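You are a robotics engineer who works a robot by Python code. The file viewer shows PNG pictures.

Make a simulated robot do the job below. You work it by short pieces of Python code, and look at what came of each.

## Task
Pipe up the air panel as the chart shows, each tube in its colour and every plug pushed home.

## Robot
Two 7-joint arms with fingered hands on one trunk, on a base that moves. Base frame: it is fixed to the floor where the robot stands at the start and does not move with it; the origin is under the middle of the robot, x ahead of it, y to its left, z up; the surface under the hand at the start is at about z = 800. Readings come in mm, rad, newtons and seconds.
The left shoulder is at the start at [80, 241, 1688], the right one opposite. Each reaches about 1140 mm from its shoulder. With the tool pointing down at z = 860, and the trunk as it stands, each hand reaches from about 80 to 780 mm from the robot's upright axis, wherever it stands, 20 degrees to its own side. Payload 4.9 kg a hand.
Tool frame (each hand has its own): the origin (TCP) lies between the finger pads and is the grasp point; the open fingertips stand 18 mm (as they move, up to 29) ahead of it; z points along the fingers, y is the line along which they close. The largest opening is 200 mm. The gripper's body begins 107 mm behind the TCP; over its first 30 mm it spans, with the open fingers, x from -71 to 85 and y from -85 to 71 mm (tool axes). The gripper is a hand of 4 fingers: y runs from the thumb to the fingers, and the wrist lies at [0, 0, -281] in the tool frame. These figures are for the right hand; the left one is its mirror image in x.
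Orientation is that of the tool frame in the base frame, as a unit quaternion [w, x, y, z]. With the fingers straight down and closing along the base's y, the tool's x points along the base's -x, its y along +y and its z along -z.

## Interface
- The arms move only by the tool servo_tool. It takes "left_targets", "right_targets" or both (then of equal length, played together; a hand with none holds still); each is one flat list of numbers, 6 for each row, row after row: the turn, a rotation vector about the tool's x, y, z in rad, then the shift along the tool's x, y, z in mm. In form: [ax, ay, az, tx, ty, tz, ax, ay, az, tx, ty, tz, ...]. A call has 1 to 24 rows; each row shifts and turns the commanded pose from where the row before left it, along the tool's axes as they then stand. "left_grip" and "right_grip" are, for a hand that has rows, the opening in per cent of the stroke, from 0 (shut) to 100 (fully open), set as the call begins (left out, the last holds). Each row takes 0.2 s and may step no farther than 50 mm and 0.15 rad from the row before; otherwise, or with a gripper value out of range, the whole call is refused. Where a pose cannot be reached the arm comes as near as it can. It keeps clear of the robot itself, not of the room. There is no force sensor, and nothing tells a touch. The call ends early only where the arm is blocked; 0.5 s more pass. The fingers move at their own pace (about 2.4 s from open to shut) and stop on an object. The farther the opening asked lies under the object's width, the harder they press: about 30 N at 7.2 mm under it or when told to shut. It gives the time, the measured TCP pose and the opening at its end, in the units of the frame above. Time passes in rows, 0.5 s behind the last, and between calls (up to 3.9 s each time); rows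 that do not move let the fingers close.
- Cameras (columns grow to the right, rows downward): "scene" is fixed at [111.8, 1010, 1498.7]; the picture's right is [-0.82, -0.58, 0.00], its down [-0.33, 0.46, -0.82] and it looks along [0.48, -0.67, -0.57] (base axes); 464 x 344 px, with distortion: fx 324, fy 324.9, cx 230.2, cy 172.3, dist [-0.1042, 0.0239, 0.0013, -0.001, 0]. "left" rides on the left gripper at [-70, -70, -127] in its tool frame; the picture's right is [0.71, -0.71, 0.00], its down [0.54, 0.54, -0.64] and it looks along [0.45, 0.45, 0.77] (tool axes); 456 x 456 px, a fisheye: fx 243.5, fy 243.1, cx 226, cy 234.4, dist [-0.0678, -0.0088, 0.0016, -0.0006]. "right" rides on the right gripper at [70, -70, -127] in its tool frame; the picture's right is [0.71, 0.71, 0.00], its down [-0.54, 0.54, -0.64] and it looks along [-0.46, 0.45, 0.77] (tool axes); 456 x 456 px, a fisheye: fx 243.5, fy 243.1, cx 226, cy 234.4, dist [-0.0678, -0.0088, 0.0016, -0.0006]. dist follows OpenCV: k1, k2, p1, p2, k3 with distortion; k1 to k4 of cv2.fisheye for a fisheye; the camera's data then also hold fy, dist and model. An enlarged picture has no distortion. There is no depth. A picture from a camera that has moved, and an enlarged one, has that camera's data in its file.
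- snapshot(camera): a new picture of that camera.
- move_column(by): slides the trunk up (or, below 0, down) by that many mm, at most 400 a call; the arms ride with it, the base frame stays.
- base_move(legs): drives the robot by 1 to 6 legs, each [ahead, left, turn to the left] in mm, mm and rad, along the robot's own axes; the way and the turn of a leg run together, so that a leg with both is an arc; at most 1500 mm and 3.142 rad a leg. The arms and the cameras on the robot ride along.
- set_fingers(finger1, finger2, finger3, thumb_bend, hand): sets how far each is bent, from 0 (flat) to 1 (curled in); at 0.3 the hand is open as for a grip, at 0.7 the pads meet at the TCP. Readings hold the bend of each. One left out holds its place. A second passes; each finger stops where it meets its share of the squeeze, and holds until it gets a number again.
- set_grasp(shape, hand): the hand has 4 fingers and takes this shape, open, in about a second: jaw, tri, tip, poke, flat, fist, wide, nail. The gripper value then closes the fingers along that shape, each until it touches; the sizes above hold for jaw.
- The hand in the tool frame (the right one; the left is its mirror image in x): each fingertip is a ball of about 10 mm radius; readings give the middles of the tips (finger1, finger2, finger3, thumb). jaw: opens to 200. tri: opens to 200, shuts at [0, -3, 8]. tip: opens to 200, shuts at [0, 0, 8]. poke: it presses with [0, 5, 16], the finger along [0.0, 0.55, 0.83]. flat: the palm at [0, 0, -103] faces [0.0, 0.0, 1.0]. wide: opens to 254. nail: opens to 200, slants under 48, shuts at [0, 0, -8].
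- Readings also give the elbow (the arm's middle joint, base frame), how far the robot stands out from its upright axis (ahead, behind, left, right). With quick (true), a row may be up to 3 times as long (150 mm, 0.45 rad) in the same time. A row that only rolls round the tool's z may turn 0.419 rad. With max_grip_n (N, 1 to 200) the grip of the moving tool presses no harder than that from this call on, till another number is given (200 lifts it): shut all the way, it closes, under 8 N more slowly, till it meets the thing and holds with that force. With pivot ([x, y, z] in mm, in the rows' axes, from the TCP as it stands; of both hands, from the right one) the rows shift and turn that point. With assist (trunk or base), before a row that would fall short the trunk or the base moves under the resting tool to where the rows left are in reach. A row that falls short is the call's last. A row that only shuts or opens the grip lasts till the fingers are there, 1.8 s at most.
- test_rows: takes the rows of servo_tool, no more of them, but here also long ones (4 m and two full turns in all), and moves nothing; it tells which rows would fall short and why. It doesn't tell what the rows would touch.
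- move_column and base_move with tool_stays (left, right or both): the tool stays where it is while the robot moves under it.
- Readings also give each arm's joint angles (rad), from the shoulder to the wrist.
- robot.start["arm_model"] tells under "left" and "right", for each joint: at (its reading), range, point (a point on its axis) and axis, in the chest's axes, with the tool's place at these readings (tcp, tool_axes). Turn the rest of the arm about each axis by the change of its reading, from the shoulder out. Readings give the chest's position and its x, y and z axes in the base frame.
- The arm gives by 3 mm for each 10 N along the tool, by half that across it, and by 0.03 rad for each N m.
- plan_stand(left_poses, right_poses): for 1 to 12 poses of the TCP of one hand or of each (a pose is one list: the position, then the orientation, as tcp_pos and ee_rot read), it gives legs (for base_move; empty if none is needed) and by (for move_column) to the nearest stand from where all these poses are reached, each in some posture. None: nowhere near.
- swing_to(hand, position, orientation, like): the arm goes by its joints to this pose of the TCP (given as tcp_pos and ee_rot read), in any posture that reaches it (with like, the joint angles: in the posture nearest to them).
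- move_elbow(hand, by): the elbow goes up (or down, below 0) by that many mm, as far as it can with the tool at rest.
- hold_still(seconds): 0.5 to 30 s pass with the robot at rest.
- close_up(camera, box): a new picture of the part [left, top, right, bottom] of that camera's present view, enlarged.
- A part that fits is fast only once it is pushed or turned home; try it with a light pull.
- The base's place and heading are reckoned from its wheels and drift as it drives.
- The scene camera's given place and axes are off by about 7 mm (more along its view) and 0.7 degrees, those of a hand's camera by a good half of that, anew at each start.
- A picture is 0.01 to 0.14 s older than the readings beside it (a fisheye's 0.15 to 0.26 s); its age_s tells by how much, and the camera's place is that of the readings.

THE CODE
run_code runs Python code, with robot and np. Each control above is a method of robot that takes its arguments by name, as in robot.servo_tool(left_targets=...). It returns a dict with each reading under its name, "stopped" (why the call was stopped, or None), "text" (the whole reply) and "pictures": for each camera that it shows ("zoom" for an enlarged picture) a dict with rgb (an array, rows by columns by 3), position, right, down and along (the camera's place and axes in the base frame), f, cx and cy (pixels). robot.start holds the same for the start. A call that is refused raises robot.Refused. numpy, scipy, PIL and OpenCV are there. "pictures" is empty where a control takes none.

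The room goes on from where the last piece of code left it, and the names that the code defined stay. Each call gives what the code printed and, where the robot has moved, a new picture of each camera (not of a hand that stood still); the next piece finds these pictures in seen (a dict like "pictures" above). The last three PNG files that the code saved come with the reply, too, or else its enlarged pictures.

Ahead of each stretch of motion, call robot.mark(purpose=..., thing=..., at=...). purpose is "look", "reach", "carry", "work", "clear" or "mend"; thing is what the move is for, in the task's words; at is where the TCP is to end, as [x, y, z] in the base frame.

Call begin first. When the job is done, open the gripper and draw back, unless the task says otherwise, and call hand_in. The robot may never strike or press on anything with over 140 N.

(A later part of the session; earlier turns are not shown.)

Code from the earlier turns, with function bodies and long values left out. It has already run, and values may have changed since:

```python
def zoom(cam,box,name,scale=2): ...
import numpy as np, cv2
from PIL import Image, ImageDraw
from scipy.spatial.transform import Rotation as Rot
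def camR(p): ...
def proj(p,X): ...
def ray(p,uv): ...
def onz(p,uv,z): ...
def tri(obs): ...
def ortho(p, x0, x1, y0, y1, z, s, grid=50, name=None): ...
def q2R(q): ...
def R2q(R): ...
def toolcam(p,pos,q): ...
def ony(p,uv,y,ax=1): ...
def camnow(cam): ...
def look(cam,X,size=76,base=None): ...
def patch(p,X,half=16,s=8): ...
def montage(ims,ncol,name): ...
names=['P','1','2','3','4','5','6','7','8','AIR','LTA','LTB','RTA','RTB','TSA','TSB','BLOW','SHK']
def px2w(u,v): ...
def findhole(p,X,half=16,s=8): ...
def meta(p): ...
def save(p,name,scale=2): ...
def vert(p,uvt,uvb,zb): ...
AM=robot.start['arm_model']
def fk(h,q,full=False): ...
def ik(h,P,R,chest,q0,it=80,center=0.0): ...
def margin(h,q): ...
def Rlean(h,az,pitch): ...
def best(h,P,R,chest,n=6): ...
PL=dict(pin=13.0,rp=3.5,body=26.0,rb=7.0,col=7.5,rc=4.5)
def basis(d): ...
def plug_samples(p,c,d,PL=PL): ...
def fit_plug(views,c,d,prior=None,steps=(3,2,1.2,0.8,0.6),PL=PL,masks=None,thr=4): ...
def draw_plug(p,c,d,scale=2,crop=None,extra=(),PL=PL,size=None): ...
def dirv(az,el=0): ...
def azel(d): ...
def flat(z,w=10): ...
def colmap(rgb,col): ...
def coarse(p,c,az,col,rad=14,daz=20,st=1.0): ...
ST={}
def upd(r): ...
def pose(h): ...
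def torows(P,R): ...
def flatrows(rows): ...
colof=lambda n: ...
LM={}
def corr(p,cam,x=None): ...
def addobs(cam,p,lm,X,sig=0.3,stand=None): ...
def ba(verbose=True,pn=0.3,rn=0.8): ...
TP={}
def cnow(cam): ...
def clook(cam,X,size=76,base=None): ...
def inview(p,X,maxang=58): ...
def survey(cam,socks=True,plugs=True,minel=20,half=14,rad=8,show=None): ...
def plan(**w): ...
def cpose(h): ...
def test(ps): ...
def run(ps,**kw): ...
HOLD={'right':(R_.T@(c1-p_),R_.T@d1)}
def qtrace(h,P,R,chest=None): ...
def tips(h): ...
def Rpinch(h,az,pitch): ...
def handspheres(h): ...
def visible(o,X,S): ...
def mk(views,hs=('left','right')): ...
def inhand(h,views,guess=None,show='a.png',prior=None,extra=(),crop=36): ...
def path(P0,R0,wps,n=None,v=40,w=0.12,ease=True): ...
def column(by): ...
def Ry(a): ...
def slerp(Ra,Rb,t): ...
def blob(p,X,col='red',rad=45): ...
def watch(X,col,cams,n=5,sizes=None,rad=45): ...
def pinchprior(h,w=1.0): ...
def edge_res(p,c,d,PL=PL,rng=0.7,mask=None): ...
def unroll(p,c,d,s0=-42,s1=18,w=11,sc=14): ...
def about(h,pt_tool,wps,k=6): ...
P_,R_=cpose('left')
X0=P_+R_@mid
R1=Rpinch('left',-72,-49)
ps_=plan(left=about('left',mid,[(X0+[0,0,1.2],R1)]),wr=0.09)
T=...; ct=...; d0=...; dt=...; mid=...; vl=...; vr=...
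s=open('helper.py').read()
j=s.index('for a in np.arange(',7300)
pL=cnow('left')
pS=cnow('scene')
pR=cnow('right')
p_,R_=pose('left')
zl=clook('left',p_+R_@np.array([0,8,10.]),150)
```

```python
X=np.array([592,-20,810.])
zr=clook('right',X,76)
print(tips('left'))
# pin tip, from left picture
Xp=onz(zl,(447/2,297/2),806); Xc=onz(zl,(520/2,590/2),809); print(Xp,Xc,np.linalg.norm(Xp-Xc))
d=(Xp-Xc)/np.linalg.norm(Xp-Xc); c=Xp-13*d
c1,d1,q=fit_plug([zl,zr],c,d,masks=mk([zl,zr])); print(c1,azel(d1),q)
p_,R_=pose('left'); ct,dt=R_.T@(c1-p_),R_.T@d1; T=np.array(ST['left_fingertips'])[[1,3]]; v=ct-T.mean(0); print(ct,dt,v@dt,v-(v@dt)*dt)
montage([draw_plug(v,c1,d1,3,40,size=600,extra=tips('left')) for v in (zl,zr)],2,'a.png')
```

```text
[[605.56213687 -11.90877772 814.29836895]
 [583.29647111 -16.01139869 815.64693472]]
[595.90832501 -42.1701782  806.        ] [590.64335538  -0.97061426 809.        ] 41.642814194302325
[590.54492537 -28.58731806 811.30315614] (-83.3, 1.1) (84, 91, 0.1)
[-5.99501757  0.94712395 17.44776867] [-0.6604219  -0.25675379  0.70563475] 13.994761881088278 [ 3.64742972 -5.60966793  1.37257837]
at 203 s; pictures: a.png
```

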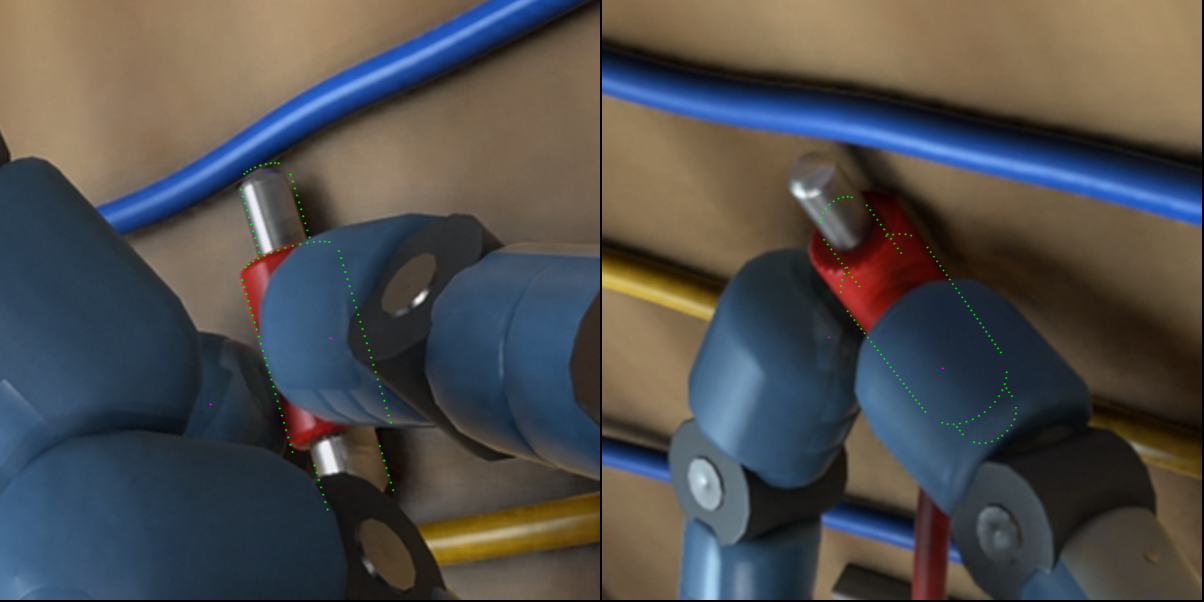

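```python
c1,d1,q=fit_plug([zl,zr],np.array([594,-32,805.8]),dirv(-84),prior=flat(805.8,3),masks=mk([zl,zr])); print(c1,azel(d1),q)
montage([draw_plug(v,c1,d1,3,40,size=500,extra=tips('left')) for v in (zl,zr)],2,'a.png')
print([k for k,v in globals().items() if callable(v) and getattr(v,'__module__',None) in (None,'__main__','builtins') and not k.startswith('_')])
import inspect
for h in ('left','right'):
    print(h,AM[h]['range'],np.round(AM[h]['point'],0).tolist())
print({n:LM[n].round(1).tolist() for n in names}); print(TP,HOLD,PL)
```

```text
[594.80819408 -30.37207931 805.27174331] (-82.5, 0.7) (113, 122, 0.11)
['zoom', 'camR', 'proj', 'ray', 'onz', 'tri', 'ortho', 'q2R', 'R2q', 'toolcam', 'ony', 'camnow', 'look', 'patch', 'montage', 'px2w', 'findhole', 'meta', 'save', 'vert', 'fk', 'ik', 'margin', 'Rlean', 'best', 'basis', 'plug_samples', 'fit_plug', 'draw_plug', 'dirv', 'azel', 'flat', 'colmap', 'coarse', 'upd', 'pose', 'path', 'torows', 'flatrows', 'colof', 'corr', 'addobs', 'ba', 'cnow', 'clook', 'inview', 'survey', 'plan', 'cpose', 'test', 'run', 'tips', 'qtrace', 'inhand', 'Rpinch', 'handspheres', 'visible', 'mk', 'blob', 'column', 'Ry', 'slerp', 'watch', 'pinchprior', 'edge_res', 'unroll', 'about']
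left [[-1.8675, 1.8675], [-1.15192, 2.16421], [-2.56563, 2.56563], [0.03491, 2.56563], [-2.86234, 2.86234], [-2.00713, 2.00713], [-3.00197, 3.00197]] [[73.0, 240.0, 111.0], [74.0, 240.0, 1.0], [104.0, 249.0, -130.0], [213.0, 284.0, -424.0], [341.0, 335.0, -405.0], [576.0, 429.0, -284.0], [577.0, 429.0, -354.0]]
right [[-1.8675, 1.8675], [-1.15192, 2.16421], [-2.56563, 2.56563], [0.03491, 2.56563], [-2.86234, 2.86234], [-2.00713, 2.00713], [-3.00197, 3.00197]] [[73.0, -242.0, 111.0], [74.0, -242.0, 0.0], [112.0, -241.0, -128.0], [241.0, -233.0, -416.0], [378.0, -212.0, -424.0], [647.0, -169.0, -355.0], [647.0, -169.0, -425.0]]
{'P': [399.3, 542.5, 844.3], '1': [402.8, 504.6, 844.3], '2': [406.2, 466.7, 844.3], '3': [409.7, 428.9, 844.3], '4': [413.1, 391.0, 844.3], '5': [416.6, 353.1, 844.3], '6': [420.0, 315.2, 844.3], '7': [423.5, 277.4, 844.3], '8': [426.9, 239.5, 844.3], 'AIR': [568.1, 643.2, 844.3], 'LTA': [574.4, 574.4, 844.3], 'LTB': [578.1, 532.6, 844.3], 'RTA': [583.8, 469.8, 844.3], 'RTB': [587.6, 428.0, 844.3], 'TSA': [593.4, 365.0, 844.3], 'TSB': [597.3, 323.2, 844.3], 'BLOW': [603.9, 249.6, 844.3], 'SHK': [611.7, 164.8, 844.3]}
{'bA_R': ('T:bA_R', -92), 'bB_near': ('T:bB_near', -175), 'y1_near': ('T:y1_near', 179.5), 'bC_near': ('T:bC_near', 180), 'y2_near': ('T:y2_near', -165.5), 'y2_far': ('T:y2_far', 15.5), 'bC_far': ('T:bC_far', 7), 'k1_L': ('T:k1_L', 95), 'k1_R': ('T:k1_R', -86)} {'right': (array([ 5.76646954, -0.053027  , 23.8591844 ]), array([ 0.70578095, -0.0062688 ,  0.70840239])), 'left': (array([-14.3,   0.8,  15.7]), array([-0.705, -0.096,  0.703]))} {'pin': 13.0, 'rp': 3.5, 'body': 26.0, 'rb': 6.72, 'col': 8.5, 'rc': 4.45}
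at 203 s; pictures: a.png
```

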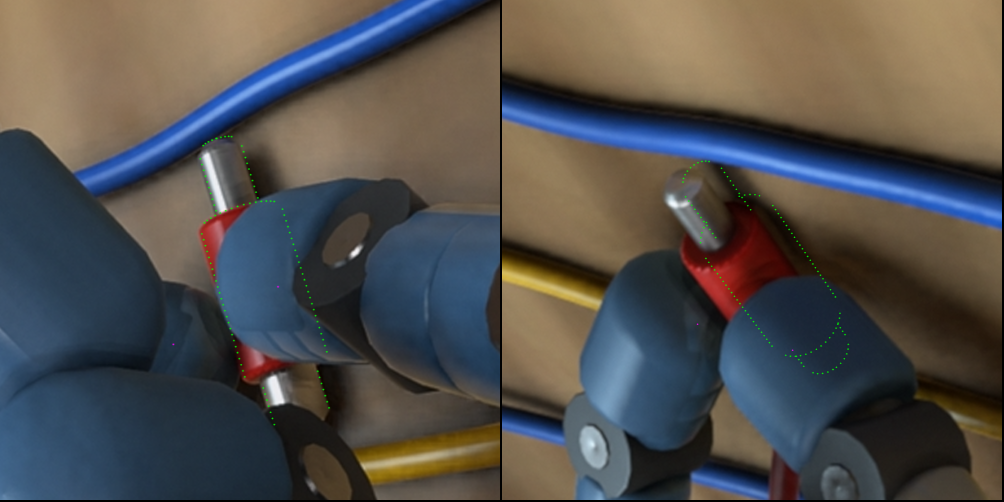

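```python
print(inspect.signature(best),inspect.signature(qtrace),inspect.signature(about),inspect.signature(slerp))
def Rxz(x,z):
    x=np.array(x,float); x/=np.linalg.norm(x); z=np.array(z,float); z=z-x*(x@z); z/=np.linalg.norm(z); return np.array([x,np.cross(z,x),z]).T
def rotv(ax,deg): ax=np.array(ax,float); return Rot.from_rotvec(ax/np.linalg.norm(ax)*np.radians(deg)).as_matrix()
def chest(): return np.array(ST['chest position'],float)
def chain(h,wps,ch=None,q=None,P0=None,pr=True):
    ch=chest() if ch is None else ch; q=np.array(ST[h+'_joint angles']) if q is None else q; P0=cpose(h) if P0 is None else P0
    for P,R in wps:
        Ps,Rs=path(*P0,[(P,R)],v=45,w=0.14,ease=False); worst=0; mm=9
        for p,r in zip(Ps[1:],Rs[1:]):
            q,e1,e2=ik(h,p,r,ch,q,it=16,center=0.03); worst=max(worst,e1,e2*300); mm=min(mm,margin(h,q))
        pts=fk(h,q,True)[2]+ch
        if pr: print(h,np.round(P),'q',q.round(2),'worst',round(worst,1),'marg',round(mm,2),'elbow',pts[3].round(0),'wrist',pts[5].round(0))
        P0=(np.array(P,float),R)
    return q
K=np.array([0,0,1.])
Rr_h=Rxz(-dirv(-45),dirv(45))
chain('right',[([594,-22,900],Rlean('right',97.5,0)),([594,-22,801],Rlean('right',97.5,0)),([560,100,1050],slerp(Rlean('right',97.5,0),Rxz(-dirv(65,75),dirv(65,-15)),0.5)),([465,395,1385],Rxz(-dirv(65,75),dirv(65,-15))),([614,327,1180],Rr_h)])
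Rl_h=rotv(dirv(-45),-20)@Rpinch('left',-45,-48); print(Rl_h[:,2])
chain('left',[([560,40,900],Rpinch('left',-72,-49)),([450,250,960],Rpinch('left',-125,0)),([345,385,930],Rpinch('left',-175,48)),([465,395,905],Rpinch('left',-175,48)),([399,542,876],Rpinch('left',-175,48)),([350,560,1000],Rpinch('left',-175,30)),([500,480,1200],Rpinch('left',-110,-20)),([597,344,1180],Rl_h),([600,500,1050],Rpinch('left',-50,0)),([568,643,876],Rpinch('left',-50,48))]);
```

```text
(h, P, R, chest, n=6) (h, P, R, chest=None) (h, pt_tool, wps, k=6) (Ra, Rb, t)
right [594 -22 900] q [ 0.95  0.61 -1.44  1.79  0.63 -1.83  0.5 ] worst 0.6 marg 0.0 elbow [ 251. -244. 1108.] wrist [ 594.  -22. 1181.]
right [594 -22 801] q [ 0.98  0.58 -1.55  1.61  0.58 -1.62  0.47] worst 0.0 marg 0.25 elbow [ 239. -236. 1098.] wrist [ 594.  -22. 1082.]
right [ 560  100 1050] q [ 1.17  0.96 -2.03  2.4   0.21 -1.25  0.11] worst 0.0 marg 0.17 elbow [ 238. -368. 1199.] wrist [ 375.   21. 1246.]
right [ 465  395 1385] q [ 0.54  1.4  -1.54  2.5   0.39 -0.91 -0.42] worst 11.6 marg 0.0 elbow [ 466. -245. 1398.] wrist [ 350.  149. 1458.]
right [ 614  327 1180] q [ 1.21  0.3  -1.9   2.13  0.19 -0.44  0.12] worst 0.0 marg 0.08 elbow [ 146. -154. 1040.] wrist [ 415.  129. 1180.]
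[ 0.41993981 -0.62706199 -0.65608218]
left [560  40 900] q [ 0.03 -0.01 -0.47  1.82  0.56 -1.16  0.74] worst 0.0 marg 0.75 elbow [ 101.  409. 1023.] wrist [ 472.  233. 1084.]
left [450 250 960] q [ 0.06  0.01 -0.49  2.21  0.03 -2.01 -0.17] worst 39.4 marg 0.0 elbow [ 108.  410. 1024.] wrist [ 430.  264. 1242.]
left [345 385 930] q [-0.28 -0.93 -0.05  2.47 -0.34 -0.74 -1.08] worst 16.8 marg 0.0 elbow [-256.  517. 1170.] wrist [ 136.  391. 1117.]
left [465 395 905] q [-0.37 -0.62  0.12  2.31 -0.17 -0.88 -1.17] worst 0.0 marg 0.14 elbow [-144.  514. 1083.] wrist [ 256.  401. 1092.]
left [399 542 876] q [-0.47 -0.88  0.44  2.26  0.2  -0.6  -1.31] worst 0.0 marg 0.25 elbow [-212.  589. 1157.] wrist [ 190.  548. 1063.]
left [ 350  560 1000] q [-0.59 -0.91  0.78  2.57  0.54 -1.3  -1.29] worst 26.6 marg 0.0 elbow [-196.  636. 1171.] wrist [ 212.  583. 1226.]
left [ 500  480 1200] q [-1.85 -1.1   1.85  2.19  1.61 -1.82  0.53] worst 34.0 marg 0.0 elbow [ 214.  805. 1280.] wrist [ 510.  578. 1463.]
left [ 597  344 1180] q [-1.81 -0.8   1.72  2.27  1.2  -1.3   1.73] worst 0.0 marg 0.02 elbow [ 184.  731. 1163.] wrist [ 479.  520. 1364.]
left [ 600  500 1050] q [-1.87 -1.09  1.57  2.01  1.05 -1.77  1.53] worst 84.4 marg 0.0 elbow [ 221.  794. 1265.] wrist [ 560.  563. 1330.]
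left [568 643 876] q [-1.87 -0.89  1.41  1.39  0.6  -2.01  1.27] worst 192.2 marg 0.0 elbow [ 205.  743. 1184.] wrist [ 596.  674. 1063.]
at 203 s; pictures: none, as the robot has not moved
```

```python
def bestq(h,P,R,ch,seeds=None):
    out=[]
    S={'left':[[0,0,-0.5,1.5,0.5,-1,0.7],[-1,0.8,1.5,1.7,-0.5,-1.5,0],[-1.5,0.8,2.2,1.5,0,-1.5,1.5],[0,0.5,0,1,1.5,-1.5,1.5],[-0.5,-0.5,0.5,1.5,-1,-1.5,2]]}
    S['right']=[[-a,b,-c,d,-e,f,-g] for a,b,c,d,e,f,g in S['left']]
    for q0 in S[h]:
        q,e1,e2=ik(h,P,R,ch,q0,it=50,center=0.15)
        if e1<2 and e2<0.01: out.append((margin(h,q),q))
    return max(out,key=lambda t:t[0]) if out else (-1,None)
import time; t0=time.time()
for h,azs in(('left',(-90,-70,-50,40,60,80)),):
  for n in('AIR','RTA','SHK'):
    for cz in(1470,1620,1750):
        row=[]
        for az in azs:
            m,q=bestq(h,LM[n]+[0,0,32],Rpinch(h,az,48),np.array([-8.5,187,cz])); row.append('%4d:%5.2f'%(az,m))
        print(h,n,cz,' '.join(row))
print(time.time()-t0)
```

```text
left AIR 1470  -90: 0.52  -70: 0.57  -50: 0.49   40: 0.08   60: 0.10   80: 0.15
left AIR 1620  -90: 0.81  -70: 0.73  -50: 0.60   40:-1.00   60:-1.00   80:-1.00
left AIR 1750  -90: 0.65  -70:-1.00  -50:-1.00   40:-1.00   60:-1.00   80:-1.00
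left RTA 1470  -90: 0.47  -70: 0.48  -50: 0.39   40: 0.13   60: 0.16   80: 0.20
left RTA 1620  -90: 0.68  -70: 0.59  -50: 0.46   40:-1.00   60:-1.00   80: 0.33
left RTA 1750  -90: 0.28  -70:-1.00  -50:-1.00   40:-1.00   60:-1.00   80:-1.00
left SHK 1470  -90: 0.41  -70: 0.25  -50:-1.00   40: 0.17   60: 0.23   80: 0.29
left SHK 1620  -90:-1.00  -70:-1.00  -50:-1.00   40:-1.00   60:-1.00   80: 0.48
left SHK 1750  -90:-1.00  -70:-1.00  -50:-1.00   40:-1.00   60:-1.00   80:-1.00
14.486639022827148
at 203 s; pictures: none, as the robot has not moved
```

```python
def allq(h,P,R,ch,n=10,seed=0):
    rs=np.random.RandomState(seed); rg=np.array(AM[h]['range']); out=[]
    for i in range(n):
        q0=rg[:,0]+(rg[:,1]-rg[:,0])*(0.15+0.7*rs.rand(7))
        q,e1,e2=ik(h,P,R,ch,q0,it=50,center=0.1)
        if e1<2 and e2<0.01: out.append((round(margin(h,q),2),q.round(2).tolist(),(fk(h,q,True)[2][3]+ch).round(0).tolist()))
    return sorted(out,reverse=True)
ch=np.array([-8.5,187,1560])
for lab,P,R in(('AIR-60',LM['AIR']+[0,0,32],Rpinch('left',-60,48)),('P-175',LM['P']+[0,0,32],Rpinch('left',-175,48)),('ho',[597,344,1180],Rl_h),('AIR+60',LM['AIR']+[0,0,32],Rpinch('left',60,48))):
    print(lab)
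    for o in allq('left',np.array(P,float),R,ch,14)[:6]: print('  ',o)
```

```text
AIR-60
   (0.78, [-0.69, 0.84, 1.78, 1.14, -1.88, -1.1, 0.25], [345.0, 249.0, 1258.0])
   (0.36, [-0.36, 0.36, 0.61, 1.14, -1.02, -1.65, 0.31], [252.0, 382.0, 1155.0])
   (0.36, [-0.37, 0.36, 0.62, 1.14, -1.03, -1.65, 0.31], [252.0, 382.0, 1155.0])
   (0.32, [-0.52, 1.14, 2.24, 1.14, 0.57, 0.81, -2.63], [425.0, 257.0, 1352.0])
   (0.3, [-0.19, 0.33, 0.35, 1.14, -0.92, -1.7, 0.35], [248.0, 406.0, 1151.0])
   (0.25, [0.02, 0.32, 0.03, 1.14, 2.34, 1.76, -2.74], [246.0, 432.0, 1149.0])
P-175
   (0.47, [0.62, -0.63, 0.06, 2.02, 0.75, -0.84, -2.53], [-121.0, 297.0, 1173.0])
   (0.35, [-0.44, -0.8, 0.39, 2.02, 0.21, -0.44, -1.39], [-194.0, 565.0, 1220.0])
   (0.32, [-0.53, -0.83, 0.4, 2.02, 0.08, -0.43, -1.2], [-187.0, 595.0, 1229.0])
   (0.31, [-0.58, -0.84, 0.4, 2.02, 0.01, -0.42, -1.1], [-183.0, 611.0, 1234.0])
   (0.29, [-0.65, -0.87, 0.41, 2.02, -0.09, -0.43, -0.95], [-175.0, 632.0, 1241.0])
   (0.26, [-0.72, -0.89, 0.41, 2.02, -0.18, -0.44, -0.81], [-167.0, 651.0, 1248.0])
ho
   (0.37, [1.34, 1.24, -1.89, 2.19, 1.19, -0.66, 1.86], [201.0, 825.0, 1404.0])
   (0.23, [0.61, 0.11, -0.41, 2.19, 0.84, -1.77, 1.19], [148.0, 464.0, 1121.0])
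   (0.21, [0.38, 0.1, -0.17, 2.19, 0.82, -1.79, 1.17], [150.0, 453.0, 1120.0])
   (0.21, [0.32, 0.1, -0.1, 2.19, -2.33, 1.8, -1.97], [151.0, 450.0, 1120.0])
   (0.2, [-0.71, 1.63, 2.13, 2.19, -0.81, -1.81, -0.62], [428.0, 162.0, 1568.0])
   (0.19, [0.93, 1.9, -2.38, 2.19, -0.77, -0.2, -2.03], [345.0, 758.0, 1677.0])
AIR+60
at 203 s; pictures: none, as the robot has not moved
```

```python
robot.mark(purpose='mend',thing='red tube plug',at=[583,-13,928])
upd(robot.set_fingers(hand='left',finger2=0.62,thumb_bend=0.60)); print(ST['left_fingertips'],ST['left_bend'])
column(110); print(ST['left_fingertips'],ST['left_bend'],pose('left')[0],pose('right')[0],chest())
Rr0=Rlean('right',97.5,0)
ps=plan(left=[([500,200,965],Rpinch('left',-115,-10)),([390,385,950],Rpinch('left',-175,48))],right=[([540,-90,985],slerp(cpose('right')[1],Rr0,0.6)),([594,-22,905],Rr0)])
print(len(ps['left'][0]),test(ps))
```

```text
[[-34.1, -0.1, -38.3], [0.9, 28.8, 9.0], [-26.5, -1.0, -56.4], [-0.6, -18.2, 7.6]] [0.75, 0.62, 1.0, 0.67]
[[-34.1, -0.1, -38.3], [0.9, 28.8, 9.0], [-26.5, -1.0, -56.4], [0.1, -31.5, 5.0]] [0.75, 0.62, 1.0, 0.6] [583.6 -13.9 927.4] [ 490.3 -129.2 1014.2] [  -7.3  186.3 1576.1]
23 every row is in reach
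at 207 s; pictures: scene, right, left
```

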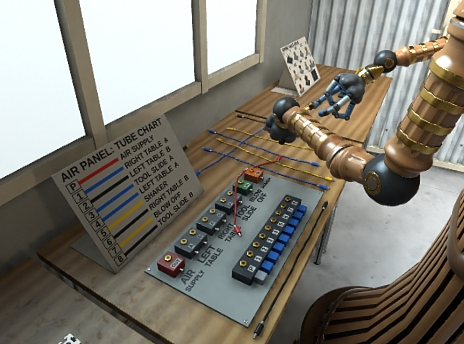

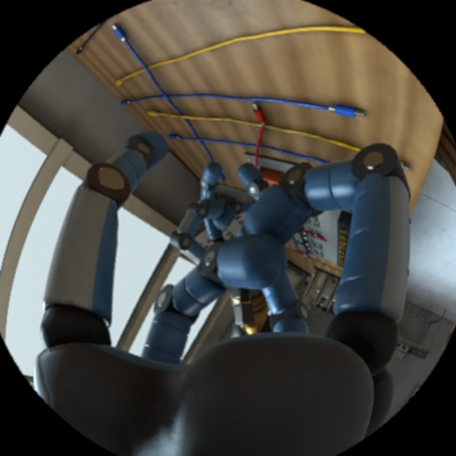

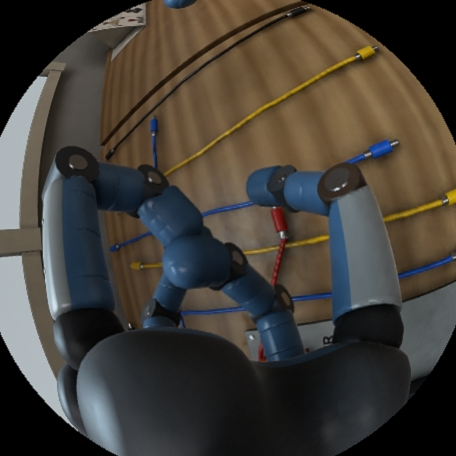

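```python
X=np.array([596,-28,805.8]); zr=clook('right',X,76); zl=clook('left',X,90)
ims=[]
for v in (zr,zl):
    c,d,sc=coarse(v,X,-82,'red',rad=16,daz=28); c,d,q=fit_plug([v],c,d,flat(805.8)); print(c.round(1),azel(d),q,sc); ims.append(draw_plug(v,c,d,2,60,size=500))
montage(ims,2,'a.png')
```

```text
[597.2 -28.3 805.8] (-85.5, -0.5) (121, 123, 0.13) 1.69
[594.6 -32.1 805.8] (-84.5, -0.0) (85, 90, 0.14) 1.54
at 207 s; pictures: a.png
```

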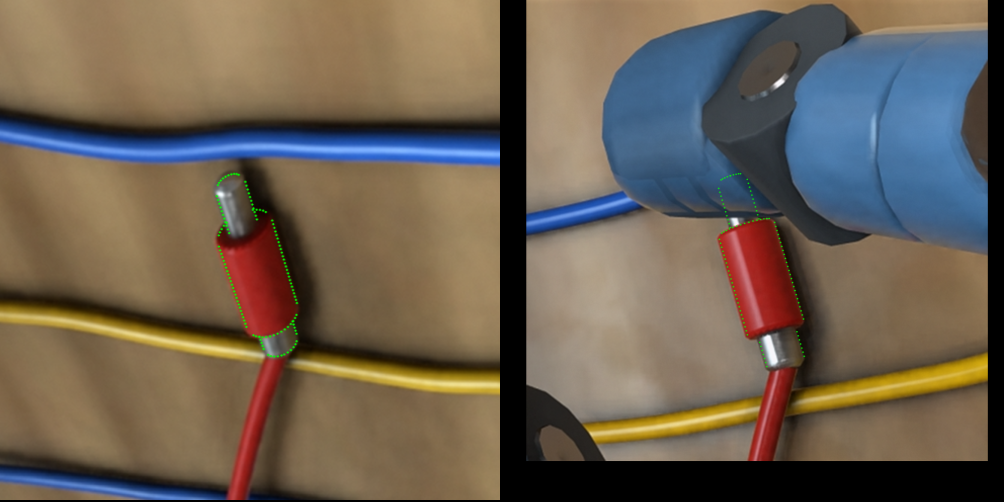

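```python
Rr0=Rlean('right',95,0)
ps=plan(left=[([500,200,965],Rpinch('left',-115,-10)),([390,385,950],Rpinch('left',-175,48))],right=[([540,-90,985],slerp(cpose('right')[1],Rr0,0.6)),([596,-21,885],Rr0)])
robot.mark(purpose='reach',thing='red tube plug',at=[596,-21,885])
run(ps)
upd(robot.set_grasp(shape='nail',hand='right')); print(ST['right_fingertips'],ST['right_bend'],ST['right_gripper_width'])
```

```text
left at [391.7 387.2 951.5] err [1.7 2.2 1.5] [-1.  2.  1.] q [-0.206, -0.787, -0.035, 2.229, -0.286, -0.628, -1.141] t 211.9
right at [595.4 -22.2 885.5] err [-0.6 -1.2  0.5] [3. 6. 0.] q [0.969, 0.482, -1.452, 1.564, 0.482, -1.621, 0.407] t 211.9
[[137.6, 0.1, -6.9], [0.3, 108.9, 9.6], [-139.0, 0.0, -7.8], [0.2, -108.5, 8.3]] [0.1, 0.31, 0.02, 0.33] 188.1
at 213 s; pictures: scene, right, left
```

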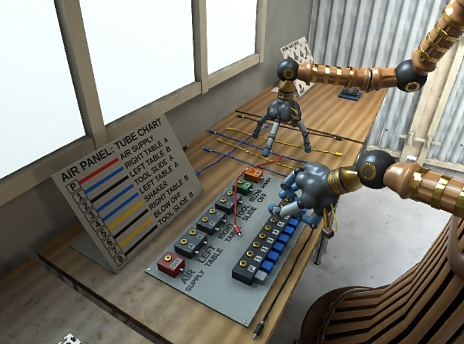

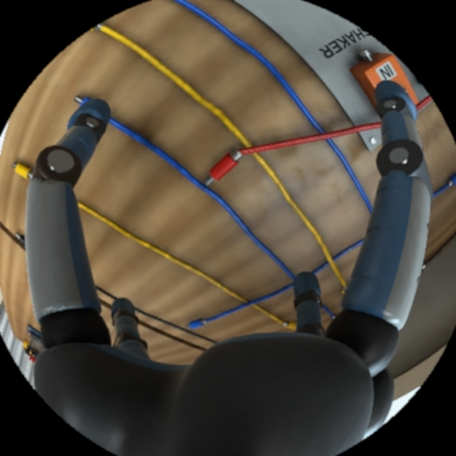

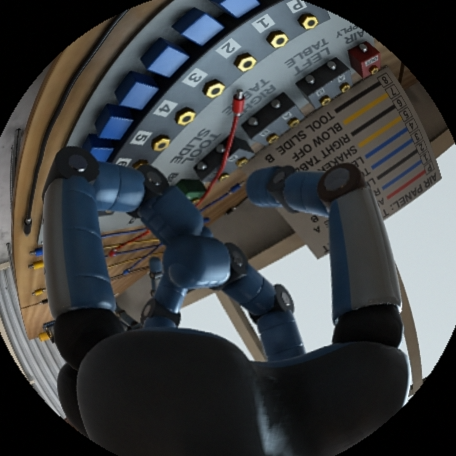

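```python
X=np.array([596,-30,806.5]); zr=clook('right',X,90)
c,d,sc=coarse(zr,X,-85,'red',rad=10,daz=8); c,d,q=fit_plug([zr],c,d,flat(806.5,0.5)); print(c.round(1),azel(d),q,sc)
az=azel(d)[0]; Rr0=Rlean('right',az+180,-1.8); G=c-8*d
print(Rr0.round(3))
ps=plan(right=[([G[0],G[1],828],Rr0)],n=10)
run(ps,right_grip=13); print(ST['right_fingertips'],ST['right_gripper_width'])
zr=clook('right',c,120); c,d,q=fit_plug([zr],c,d,flat(806.5,0.5)); print(c.round(1),azel(d),q,tips('right'))
montage([draw_plug(zr,c,d,2,50,size=600,extra=tips('right'))],1,'a.png')
```

```text
[594.9 -30.8 808.1] (-84.6, 0.7) (115, 120, 0.09) 1.58
[[-0.094  0.996 -0.003]
 [ 0.995  0.094  0.031]
 [ 0.031  0.    -1.   ]]
right at [595.8 -22.9 827.7] err [ 1.7 -0.  -0.3] [3. 1. 5.] q [0.958, 0.459, -1.459, 1.426, 0.489, -1.48, 0.351] t 215.5
[[146.1, -1.0, -13.0], [-0.1, 31.0, -6.8], [-146.2, 0.3, -12.6], [-0.8, -44.0, 5.7]] 54.0
[593.3 -29.4 808.9] (-83.4, -3.7) (110, 119, 0.1) [[626.68843911 -20.16230978 834.45717258]
 [552.06924127 -27.8559401  822.02642985]]
at 216 s; pictures: scene, right, a.png
```

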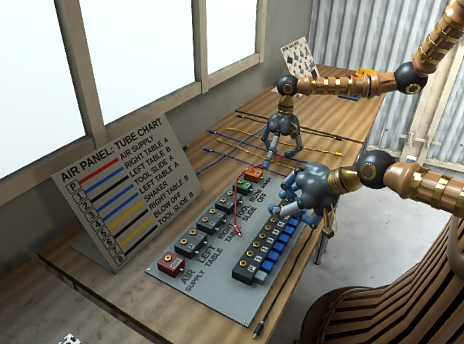

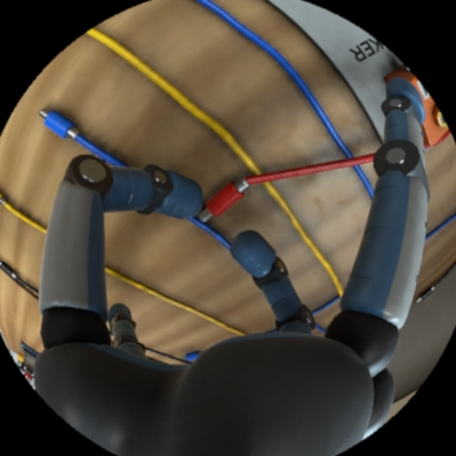

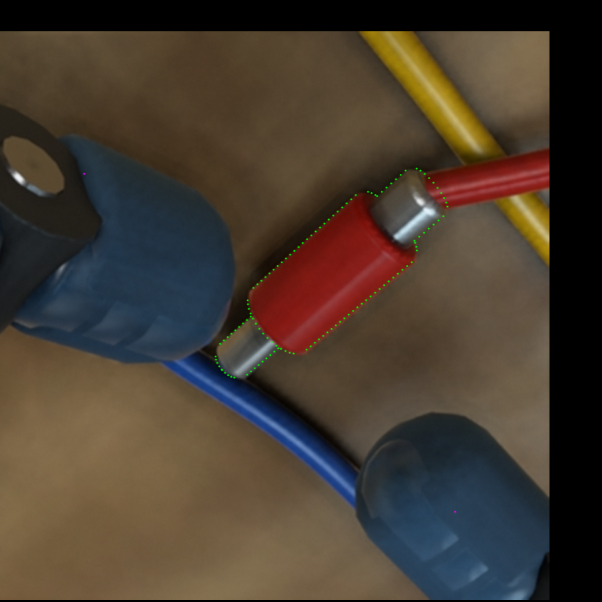

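```python
G=np.array([592.4,-22.0,801.0])
run(plan(right=[(G,Rr0)],v=14)); print(ST['right_fingertips'],tips('right'))
run(plan(right=[(G,Rr0)],n=3),right_grip=0,max_grip_n=5); print(ST['right_fingertips'],ST['right_gripper_width'],tips('right'))
robot.mark(purpose='carry',thing='red tube',at=[592,-22,833])
run(plan(right=[(G+[0,0,32],Rr0)],n=4,ease=False)); print(ST['right_fingertips'],ST['right_gripper_width'])
def nailspheres(h):
    T=np.array(ST[h+'_fingertips'],float); S=[]
    def ch_(pts,r,n=4):
        pts=np.array(pts,float)
        for a,b in zip(pts[:-1],pts[1:]):
            for t in np.linspace(0,1,n): S.append([*(a+(b-a)*t),r])
    for i,sg in((1,1),(3,-1)):
        t=T[i]; y=abs(t[1]); dip=np.array([t[0],sg*(y+29),-18]); pip=np.array([0,sg*(62+y*0.45),-50])
        a=(dip-t)/np.linalg.norm(dip-t)
        for dx in(-2.5,2.5): ch_([t+a*2+[dx,0,0],dip+[dx,0,0]],9.5)
        ch_([dip,pip,[0,sg*55,-112]],12.5,6)
    for i in(0,2):
        t=T[i]; sg=np.sign(t[0]); ch_([t,t+[-sg*12,0,-30],[sg*110,0,-72],[sg*57,0,-112]],12,6)
    ch_([[0,0,-150],[0,0,-200]],50,3)
    for x,y in((45,0),(-45,0),(0,45),(0,-45)): S.append([x,y,-140,32])
    return np.array(S)
_slim=handspheres
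SHAPE={'left':'slim','right':'nail'}
def toolspheres(h):
    if SHAPE[h]=='nail': return nailspheres(h)
    S=_slim(h); p_,R_=pose(h); S[:,:3]=(S[:,:3]-p_)@R_; return S
def handspheres(h,PR=None):
    S=toolspheres(h); p_,R_=pose(h) if PR is None else PR; S[:,:3]=p_+S[:,:3]@R_.T; return S
p_,R_=pose('right'); zr=clook('right',p_,120)
HOLD['right']=inhand('right',[zr],guess=(np.array([-8,0,-6.]),np.array([-1,0,0.])))
```

```text
right at [592.6 -21.7 800.9] err [ 0.2  0.3 -0.1] [1. 3. 5.] q [0.93, 0.45, -1.45, 1.358, 0.48, -1.421, 0.337] t 217.2
[[146.1, -1.0, -13.0], [-0.4, 22.2, -7.4], [-146.1, -0.6, -14.0], [0.0, -23.0, -8.8]] [[614.77377828 -20.14001537 808.22461637]
 [569.76441905 -24.2598948  809.75568638]]
right at [592.6 -21.8 800.7] err [ 0.2  0.2 -0.3] [ 1. -0.  5.] q [0.932, 0.449, -1.45, 1.358, 0.48, -1.419, 0.337] t 218.3
[[144.5, -0.6, -13.0], [0.1, 14.7, -9.2], [-143.7, -0.4, -12.1], [-0.1, -15.3, -9.2]] 12.3 [[607.24585364 -20.54491495 809.90128973]
 [577.41271595 -23.71094412 809.88883539]]
right at [592.6 -21.5 833.3] err [0.2 0.5 0.3] [ 1. -0.  5.] q [0.969, 0.459, -1.468, 1.447, 0.487, -1.492, 0.356] t 219.8
[[122.9, 0.6, 3.2], [0.2, 13.8, -7.7], [-121.5, -0.3, 3.8], [-0.1, -15.3, -9.2]] 11.8
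plug [594.3 -30.8 839.4] (-82.2, -3.1) (92, 93, 0.09) tool [-9.3  0.8 -6.4] [-0.999  0.037  0.021] grip s 9.4 offline [0.1 1.2 1.9] tipdist 29.1
at 220 s; pictures: scene, right, a.png
```

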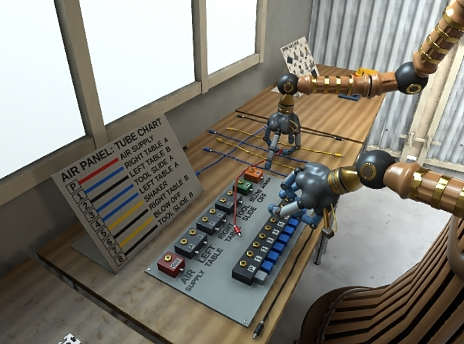

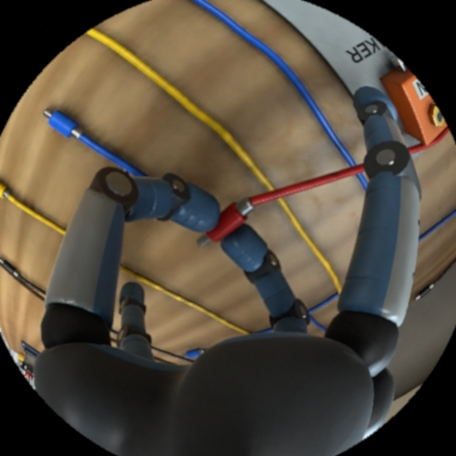

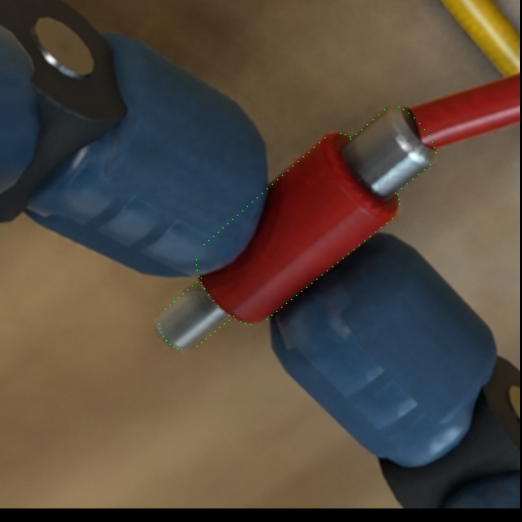

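```python
wp=[([585,10,950],Rlean('right',105,15)),([555,130,1130],Rlean('right',150,40)),([505,280,1265],Rlean('right',205,55)),([472,378,1328],Rlean('right',240,60))]
ps=plan(right=wp,v=35,ease='soft'); print(len(ps['right'][0]),test(ps))
chain('right',wp+[([472,378,1400],Rlean('right',240,60))]);
zl=clook('left',np.array([465,395,816.]),100); zs=clook('scene',np.array([465,395,816.]),76)
for v in (zl,zs): print(onz(v,blob(v,np.array([465,395,816.]),'red')[0],816))
montage([zl['rgb'],zs['rgb']],2,'a.png')
```

```text
31 every row is in reach
right [585  10 950] q [ 0.81  0.58 -1.55  1.7   0.36 -1.82  0.51] worst 0.0 marg 0.18 elbow [ 265. -205. 1206.] wrist [ 566.   80. 1221.]
right [ 555  130 1130] q [ 0.48  1.04 -1.86  2.13  0.38 -2.01  0.49] worst 5.8 marg 0.0 elbow [ 419. -194. 1342.] wrist [ 399.  220. 1345.]
right [ 505  280 1265] q [ 0.36  1.44 -1.99  2.46  0.22 -1.61  0.21] worst 0.0 marg 0.01 elbow [ 490. -176. 1504.] wrist [ 297.  183. 1426.]
right [ 472  378 1328] q [ 0.45  1.56 -1.9   2.43  0.25 -0.94 -0.14] worst 0.0 marg 0.08 elbow [ 483. -214. 1561.] wrist [ 350.  167. 1468.]
right [ 472  378 1400] q [ 0.47  1.66 -1.73  2.47  0.46 -0.95 -0.17] worst 0.0 marg 0.1 elbow [ 480. -220. 1614.] wrist [ 350.  167. 1540.]
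[501.76488308 423.54469033 816.        ]
Traceback (most recent call last):
  File "code103", line 5, in <module>
    for v in (zl,zs): print(onz(v,blob(v,np.array([465,395,816.]),'red')[0],816))
                            ~~~^^^^^^^^^^^^^^^^^^^^^^^^^^^^^^^^^^^^^^^^^^^^^^^^^
IndexError: too many indices for array: array is 0-dimensional, but 1 were indexed
at 220 s; pictures: scene, 778_zoom.png, 780_zoom.png
```

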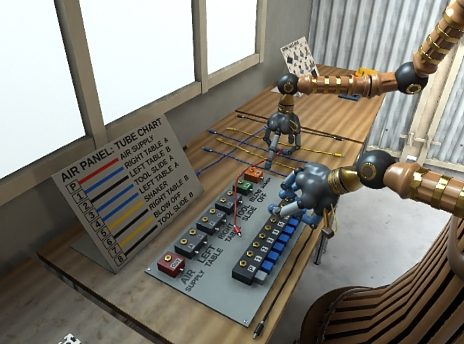

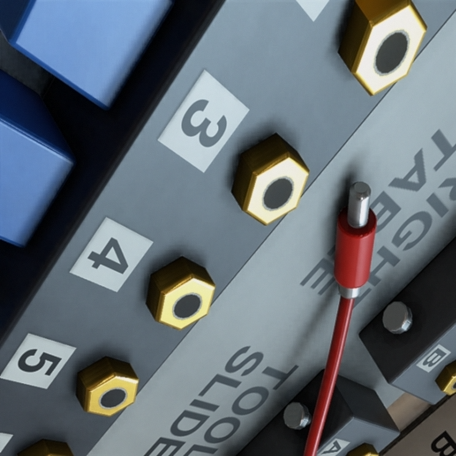

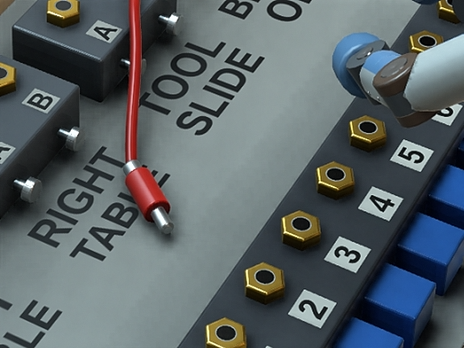

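```python
wp=[([585,15,950],Rlean('right',105,17)),([562,145,1130],Rlean('right',150,43)),([525,295,1262],Rlean('right',205,57)),([497,392,1322],Rlean('right',240,60))]
ps=plan(right=wp,v=35,ease='soft'); print(len(ps['right'][0]),test(ps))
robot.mark(purpose='carry',thing='red tube',at=[497,392,1322])
run(ps,max_grip_n=10); print(ST['right_fingertips'],ST['right_gripper_width'])
p_,R_=pose('right'); zr=clook('right',p_,120)
Image.fromarray(zr['rgb']).save('b.png')
best_=None
for a in (10,30,50):
    dt=np.array([-np.cos(np.radians(a)),0,-np.sin(np.radians(a))]); HOLD['right']=inhand('right',[zr],guess=(np.array([0,0,-6.5])+9*dt,dt),show='a%d.png'%a)
```

```text
31 every row is in reach
right at [ 559.3  165.6 1153. ] err [ 1.7 -0.1  1.2] [1. 2. 1.] q [0.344, 1.257, -1.963, 2.169, 0.48, -1.953, 0.661] t 223.5
right at [ 498.1  391.1 1323.3] err [ 1.1 -0.9  1.3] [ 1. -0.  3.] q [0.36, 1.765, -2.009, 2.374, 0.14, -0.85, 0.152] t 227.1
[[116.6, -0.6, 6.2], [0.6, 13.2, -9.1], [-115.8, -0.7, 5.6], [0.2, -14.5, -8.8]] 10.8
plug [ 497.9  395.1 1331.1] (74.1, 53.6) (70, 75, 0.11) tool [-8.4  2.2 -1. ] [-0.985  0.142  0.097] grip s 9.9 offline [0.9 1.4 7. ] tipdist 27.7
plug [ 495.3  390.4 1334.3] (72.0, 85.1) (77, 82, 0.09) tool [-8.6  2.1 -7.2] [-0.905  0.018 -0.424] grip s 7.4 offline [-2.2  2.6  4.9] tipdist 27.7
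plug [ 495.5  393.1 1335.6] (-106.5, 75.2) (53, 56, 0.09) tool [-10.9   3.3  -5.8] [-0.714 -0.059 -0.698] grip s 5.6 offline [-7.3  4.3  7.1] tipdist 27.7
at 228 s; pictures: scene, right, a10.png, a30.png, a50.png
```

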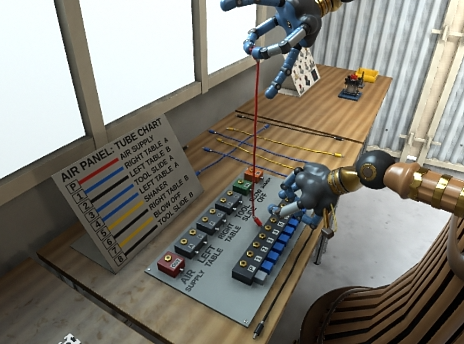

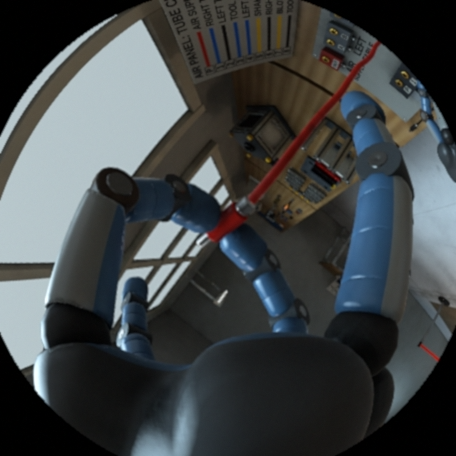

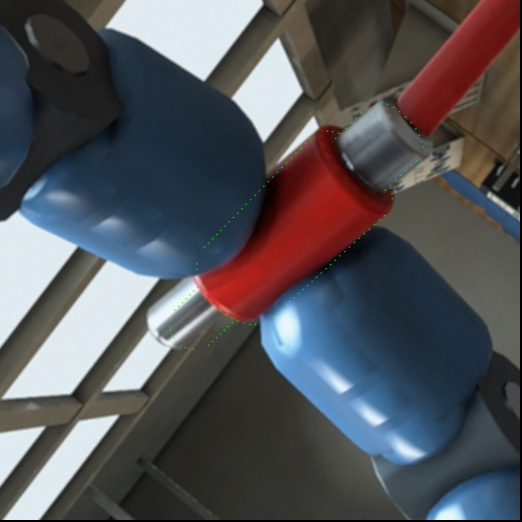

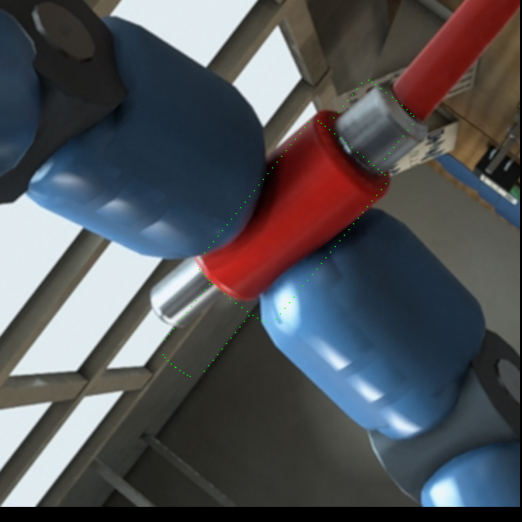

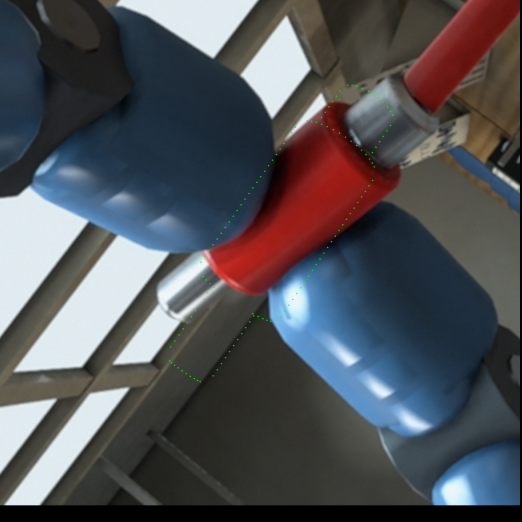

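```python
for a in (14,19,24):
    dt=np.array([-np.cos(np.radians(a)),0,-np.sin(np.radians(a))]); HOLD['right']=inhand('right',[zr],guess=(np.array([0,0,-7])+9*dt,dt),show=None)
Y,last=watch(np.array([490,410,835.]),'red',['left','scene'],n=1)
montage([last['left']['rgb'],last['scene']['rgb']],2,'a.png')
```

```text
plug [ 495.2  390.5 1334.3] (69.2, 84.7) (84, 88, 0.09) tool [-8.5  2.2 -7.2] [-0.908  0.015 -0.418] grip s 7.4 offline [-2.2  2.7  4.9] tipdist 27.7
plug [ 495.3  390.8 1334.2] (73.0, 83.2) (82, 87, 0.1) tool [-8.6  2.3 -6.9] [-0.918  0.026 -0.395] grip s 7.5 offline [-2.1  2.8  5.1] tipdist 27.7
plug [ 495.3  390.8 1334.2] (72.3, 83.5) (83, 88, 0.09) tool [-8.6  2.3 -6.9] [-0.916  0.024 -0.4  ] grip s 7.5 offline [-2.1  2.8  5.1] tipdist 27.7
left [[1, -1, 2]]
scene [[-1, 1, -2]]
mean [467.  374.6 831.2] [2.27, 2.27]
at 230 s; pictures: a.png
```

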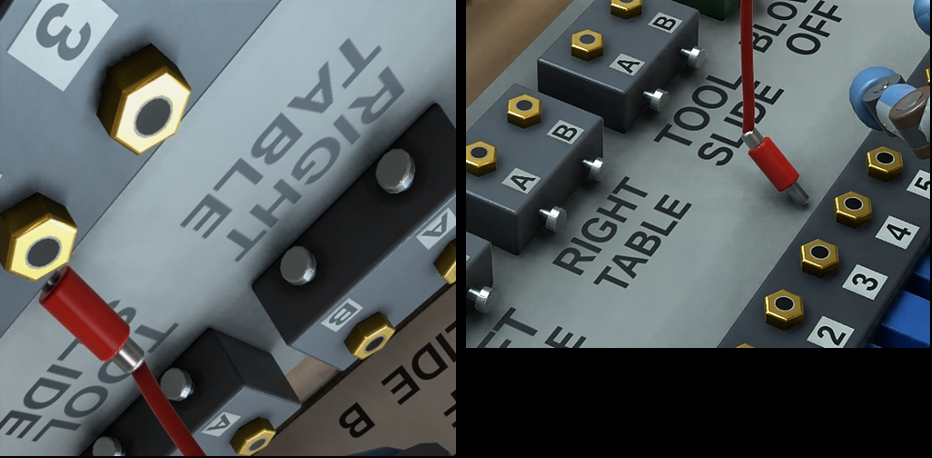

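```python
Rh=Rlean('right',240,60)
run(plan(right=[([468,373,1332],Rh)],n=5))
run(plan(right=[([468,373,1400],Rh)],ease='soft'))
Y,last=watch(np.array([466,372,903.]),'red',['left','scene'],n=5)
montage([last['left']['rgb'],last['scene']['rgb']],2,'a.png')
```

```text
right at [ 470.2  373.2 1332.5] err [2.2 0.2 0.5] [1. 1. 1.] q [0.386, 1.784, -2.004, 2.466, 0.133, -0.909, 0.169] t 231.0
right at [ 470.2  372.9 1399.4] err [ 2.2 -0.1 -0.6] [2. 3. 2.] q [0.436, 1.894, -1.847, 2.499, 0.325, -0.864, 0.131] t 233.7
left [[2, 1, 3], [-5, -8, -2], [3, 5, 3], [0, -2, 1], [0, -2, 1]]
scene [[0, 3, -3], [6, 2, 1], [-2, 0, -1], [-2, 0, -1], [-2, 0, -1]]
mean [457.  358.4 893.7] [1.66, 1.66]
at 237 s; pictures: scene, right, a.png
```

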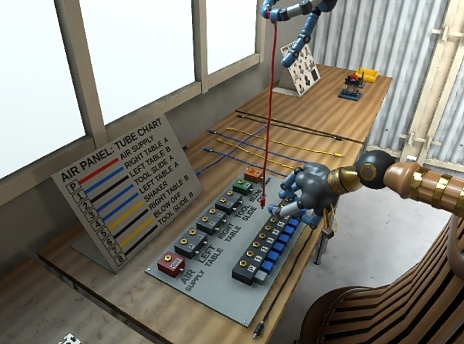

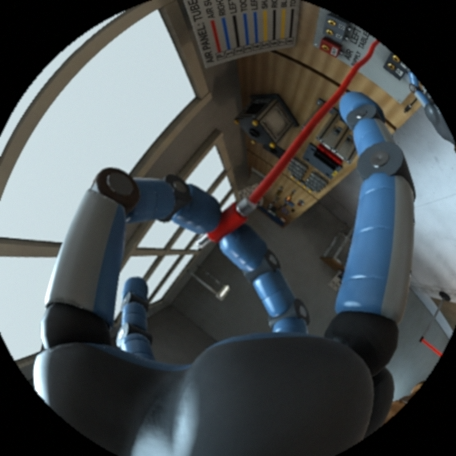

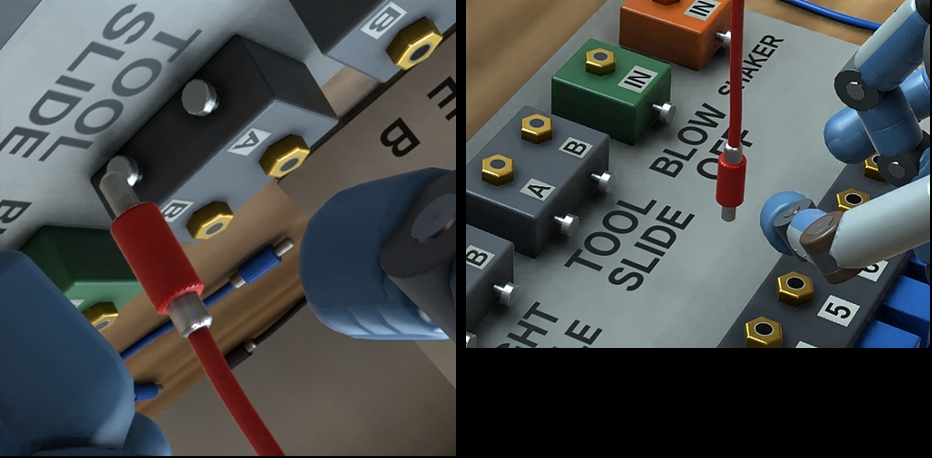

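```python
Y,last=watch(Y,'red',['left','scene'],n=4)
vs=[last['left'],last['scene']]
c,d,q=fit_plug(vs,Y-13*K,-K); print(c.round(1),azel(d),q)
c,d,q=fit_plug(vs[:1],c,d); print(c.round(1),azel(d),q)
montage([draw_plug(v,c,d,2,50,size=450) for v in vs],2,'a.png')
```

```text
left [[0, -1, 1], [0, -1, 1], [0, -1, 1], [0, -1, 1]]
scene [[0, 1, -1], [0, 1, -1], [0, 1, -1], [0, 1, -1]]
mean [454.5 358.7 894.5] [1.3, 1.3]
[455.6 357.  883.1] (-175.7, -88.7) (203, 230, 0.13)
[454.3 357.4 884. ] (177.0, -86.9) (107, 117, 0.06)
at 237 s; pictures: a.png
```

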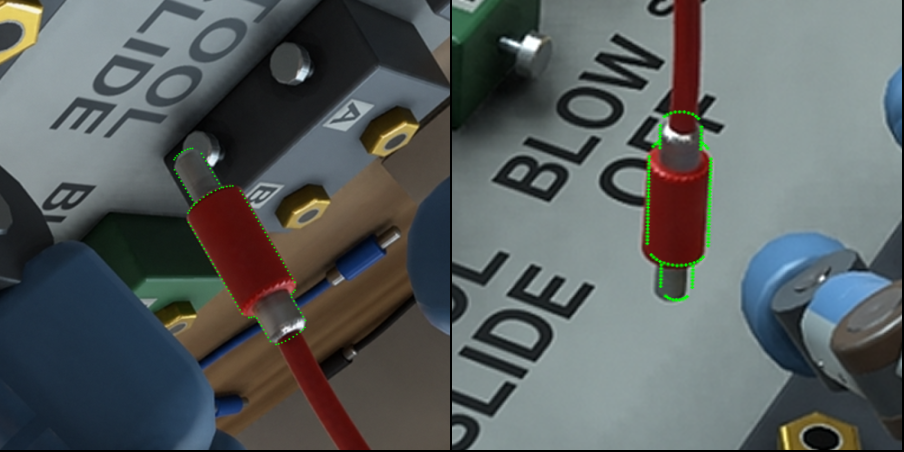

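```python
RM=Rpinch('left',-175,48); GT=np.array([0,0,5.5])
Pc=np.array([457,358,915.]); P=Pc-RM@GT
robot.mark(purpose='reach',thing='red tube plug',at=P.tolist())
run(plan(left=[(P+45*dirv(-175)+[0,2,6],RM),(P,RM)],v=16))
def track(h,c,d,n=5,size=130):
    b=cnow(h); out=[]; ims=[]; p_,R_=pose(h)
    for i in range(n):
        v=clook(h,c-14*d,size,b); 
        c,d,q=fit_plug([v],c,d,masks=mk([v]),steps=(5,3,2,1.2,0.8,0.6)); ims.append(draw_plug(v,c,d,2,45,size=300,extra=tips(h)))
        print(c.round(1),azel(d),q,'collar in tool',(R_.T@(c-31*d-p_)).round(1)); out.append((c,d))
    montage(ims,min(n,4),'a.png'); return out
o=track('left',np.array([457,358,884.]),-K,n=6)
```

```text
left at [452.5 360.2 920.5] err [-0.4  2.1  1.8] [-3.  2.  1.] q [-0.164, -0.616, -0.084, 2.086, -0.302, -0.656, -1.148] t 238.7
[454.5 359.7 884.2] (160.0, -76.2) (112, 118, 0.1) collar in tool [ 1.2  2.8 10.8]
[454.4 359.8 884.3] (160.3, -76.3) (124, 130, 0.1) collar in tool [ 1.2  2.7 10.7]
[454.4 359.8 884.3] (160.3, -76.0) (111, 118, 0.1) collar in tool [ 1.2  2.8 10.8]
[454.3 359.8 884.4] (160.7, -76.3) (112, 118, 0.11) collar in tool [ 1.2  2.7 10.6]
[454.4 359.8 884.3] (160.1, -76.0) (111, 118, 0.1) collar in tool [ 1.2  2.8 10.8]
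[454.4 359.8 884.3] (160.1, -75.9) (111, 118, 0.1) collar in tool [ 1.3  2.8 10.8]
at 239 s; pictures: scene, left, a.png
```

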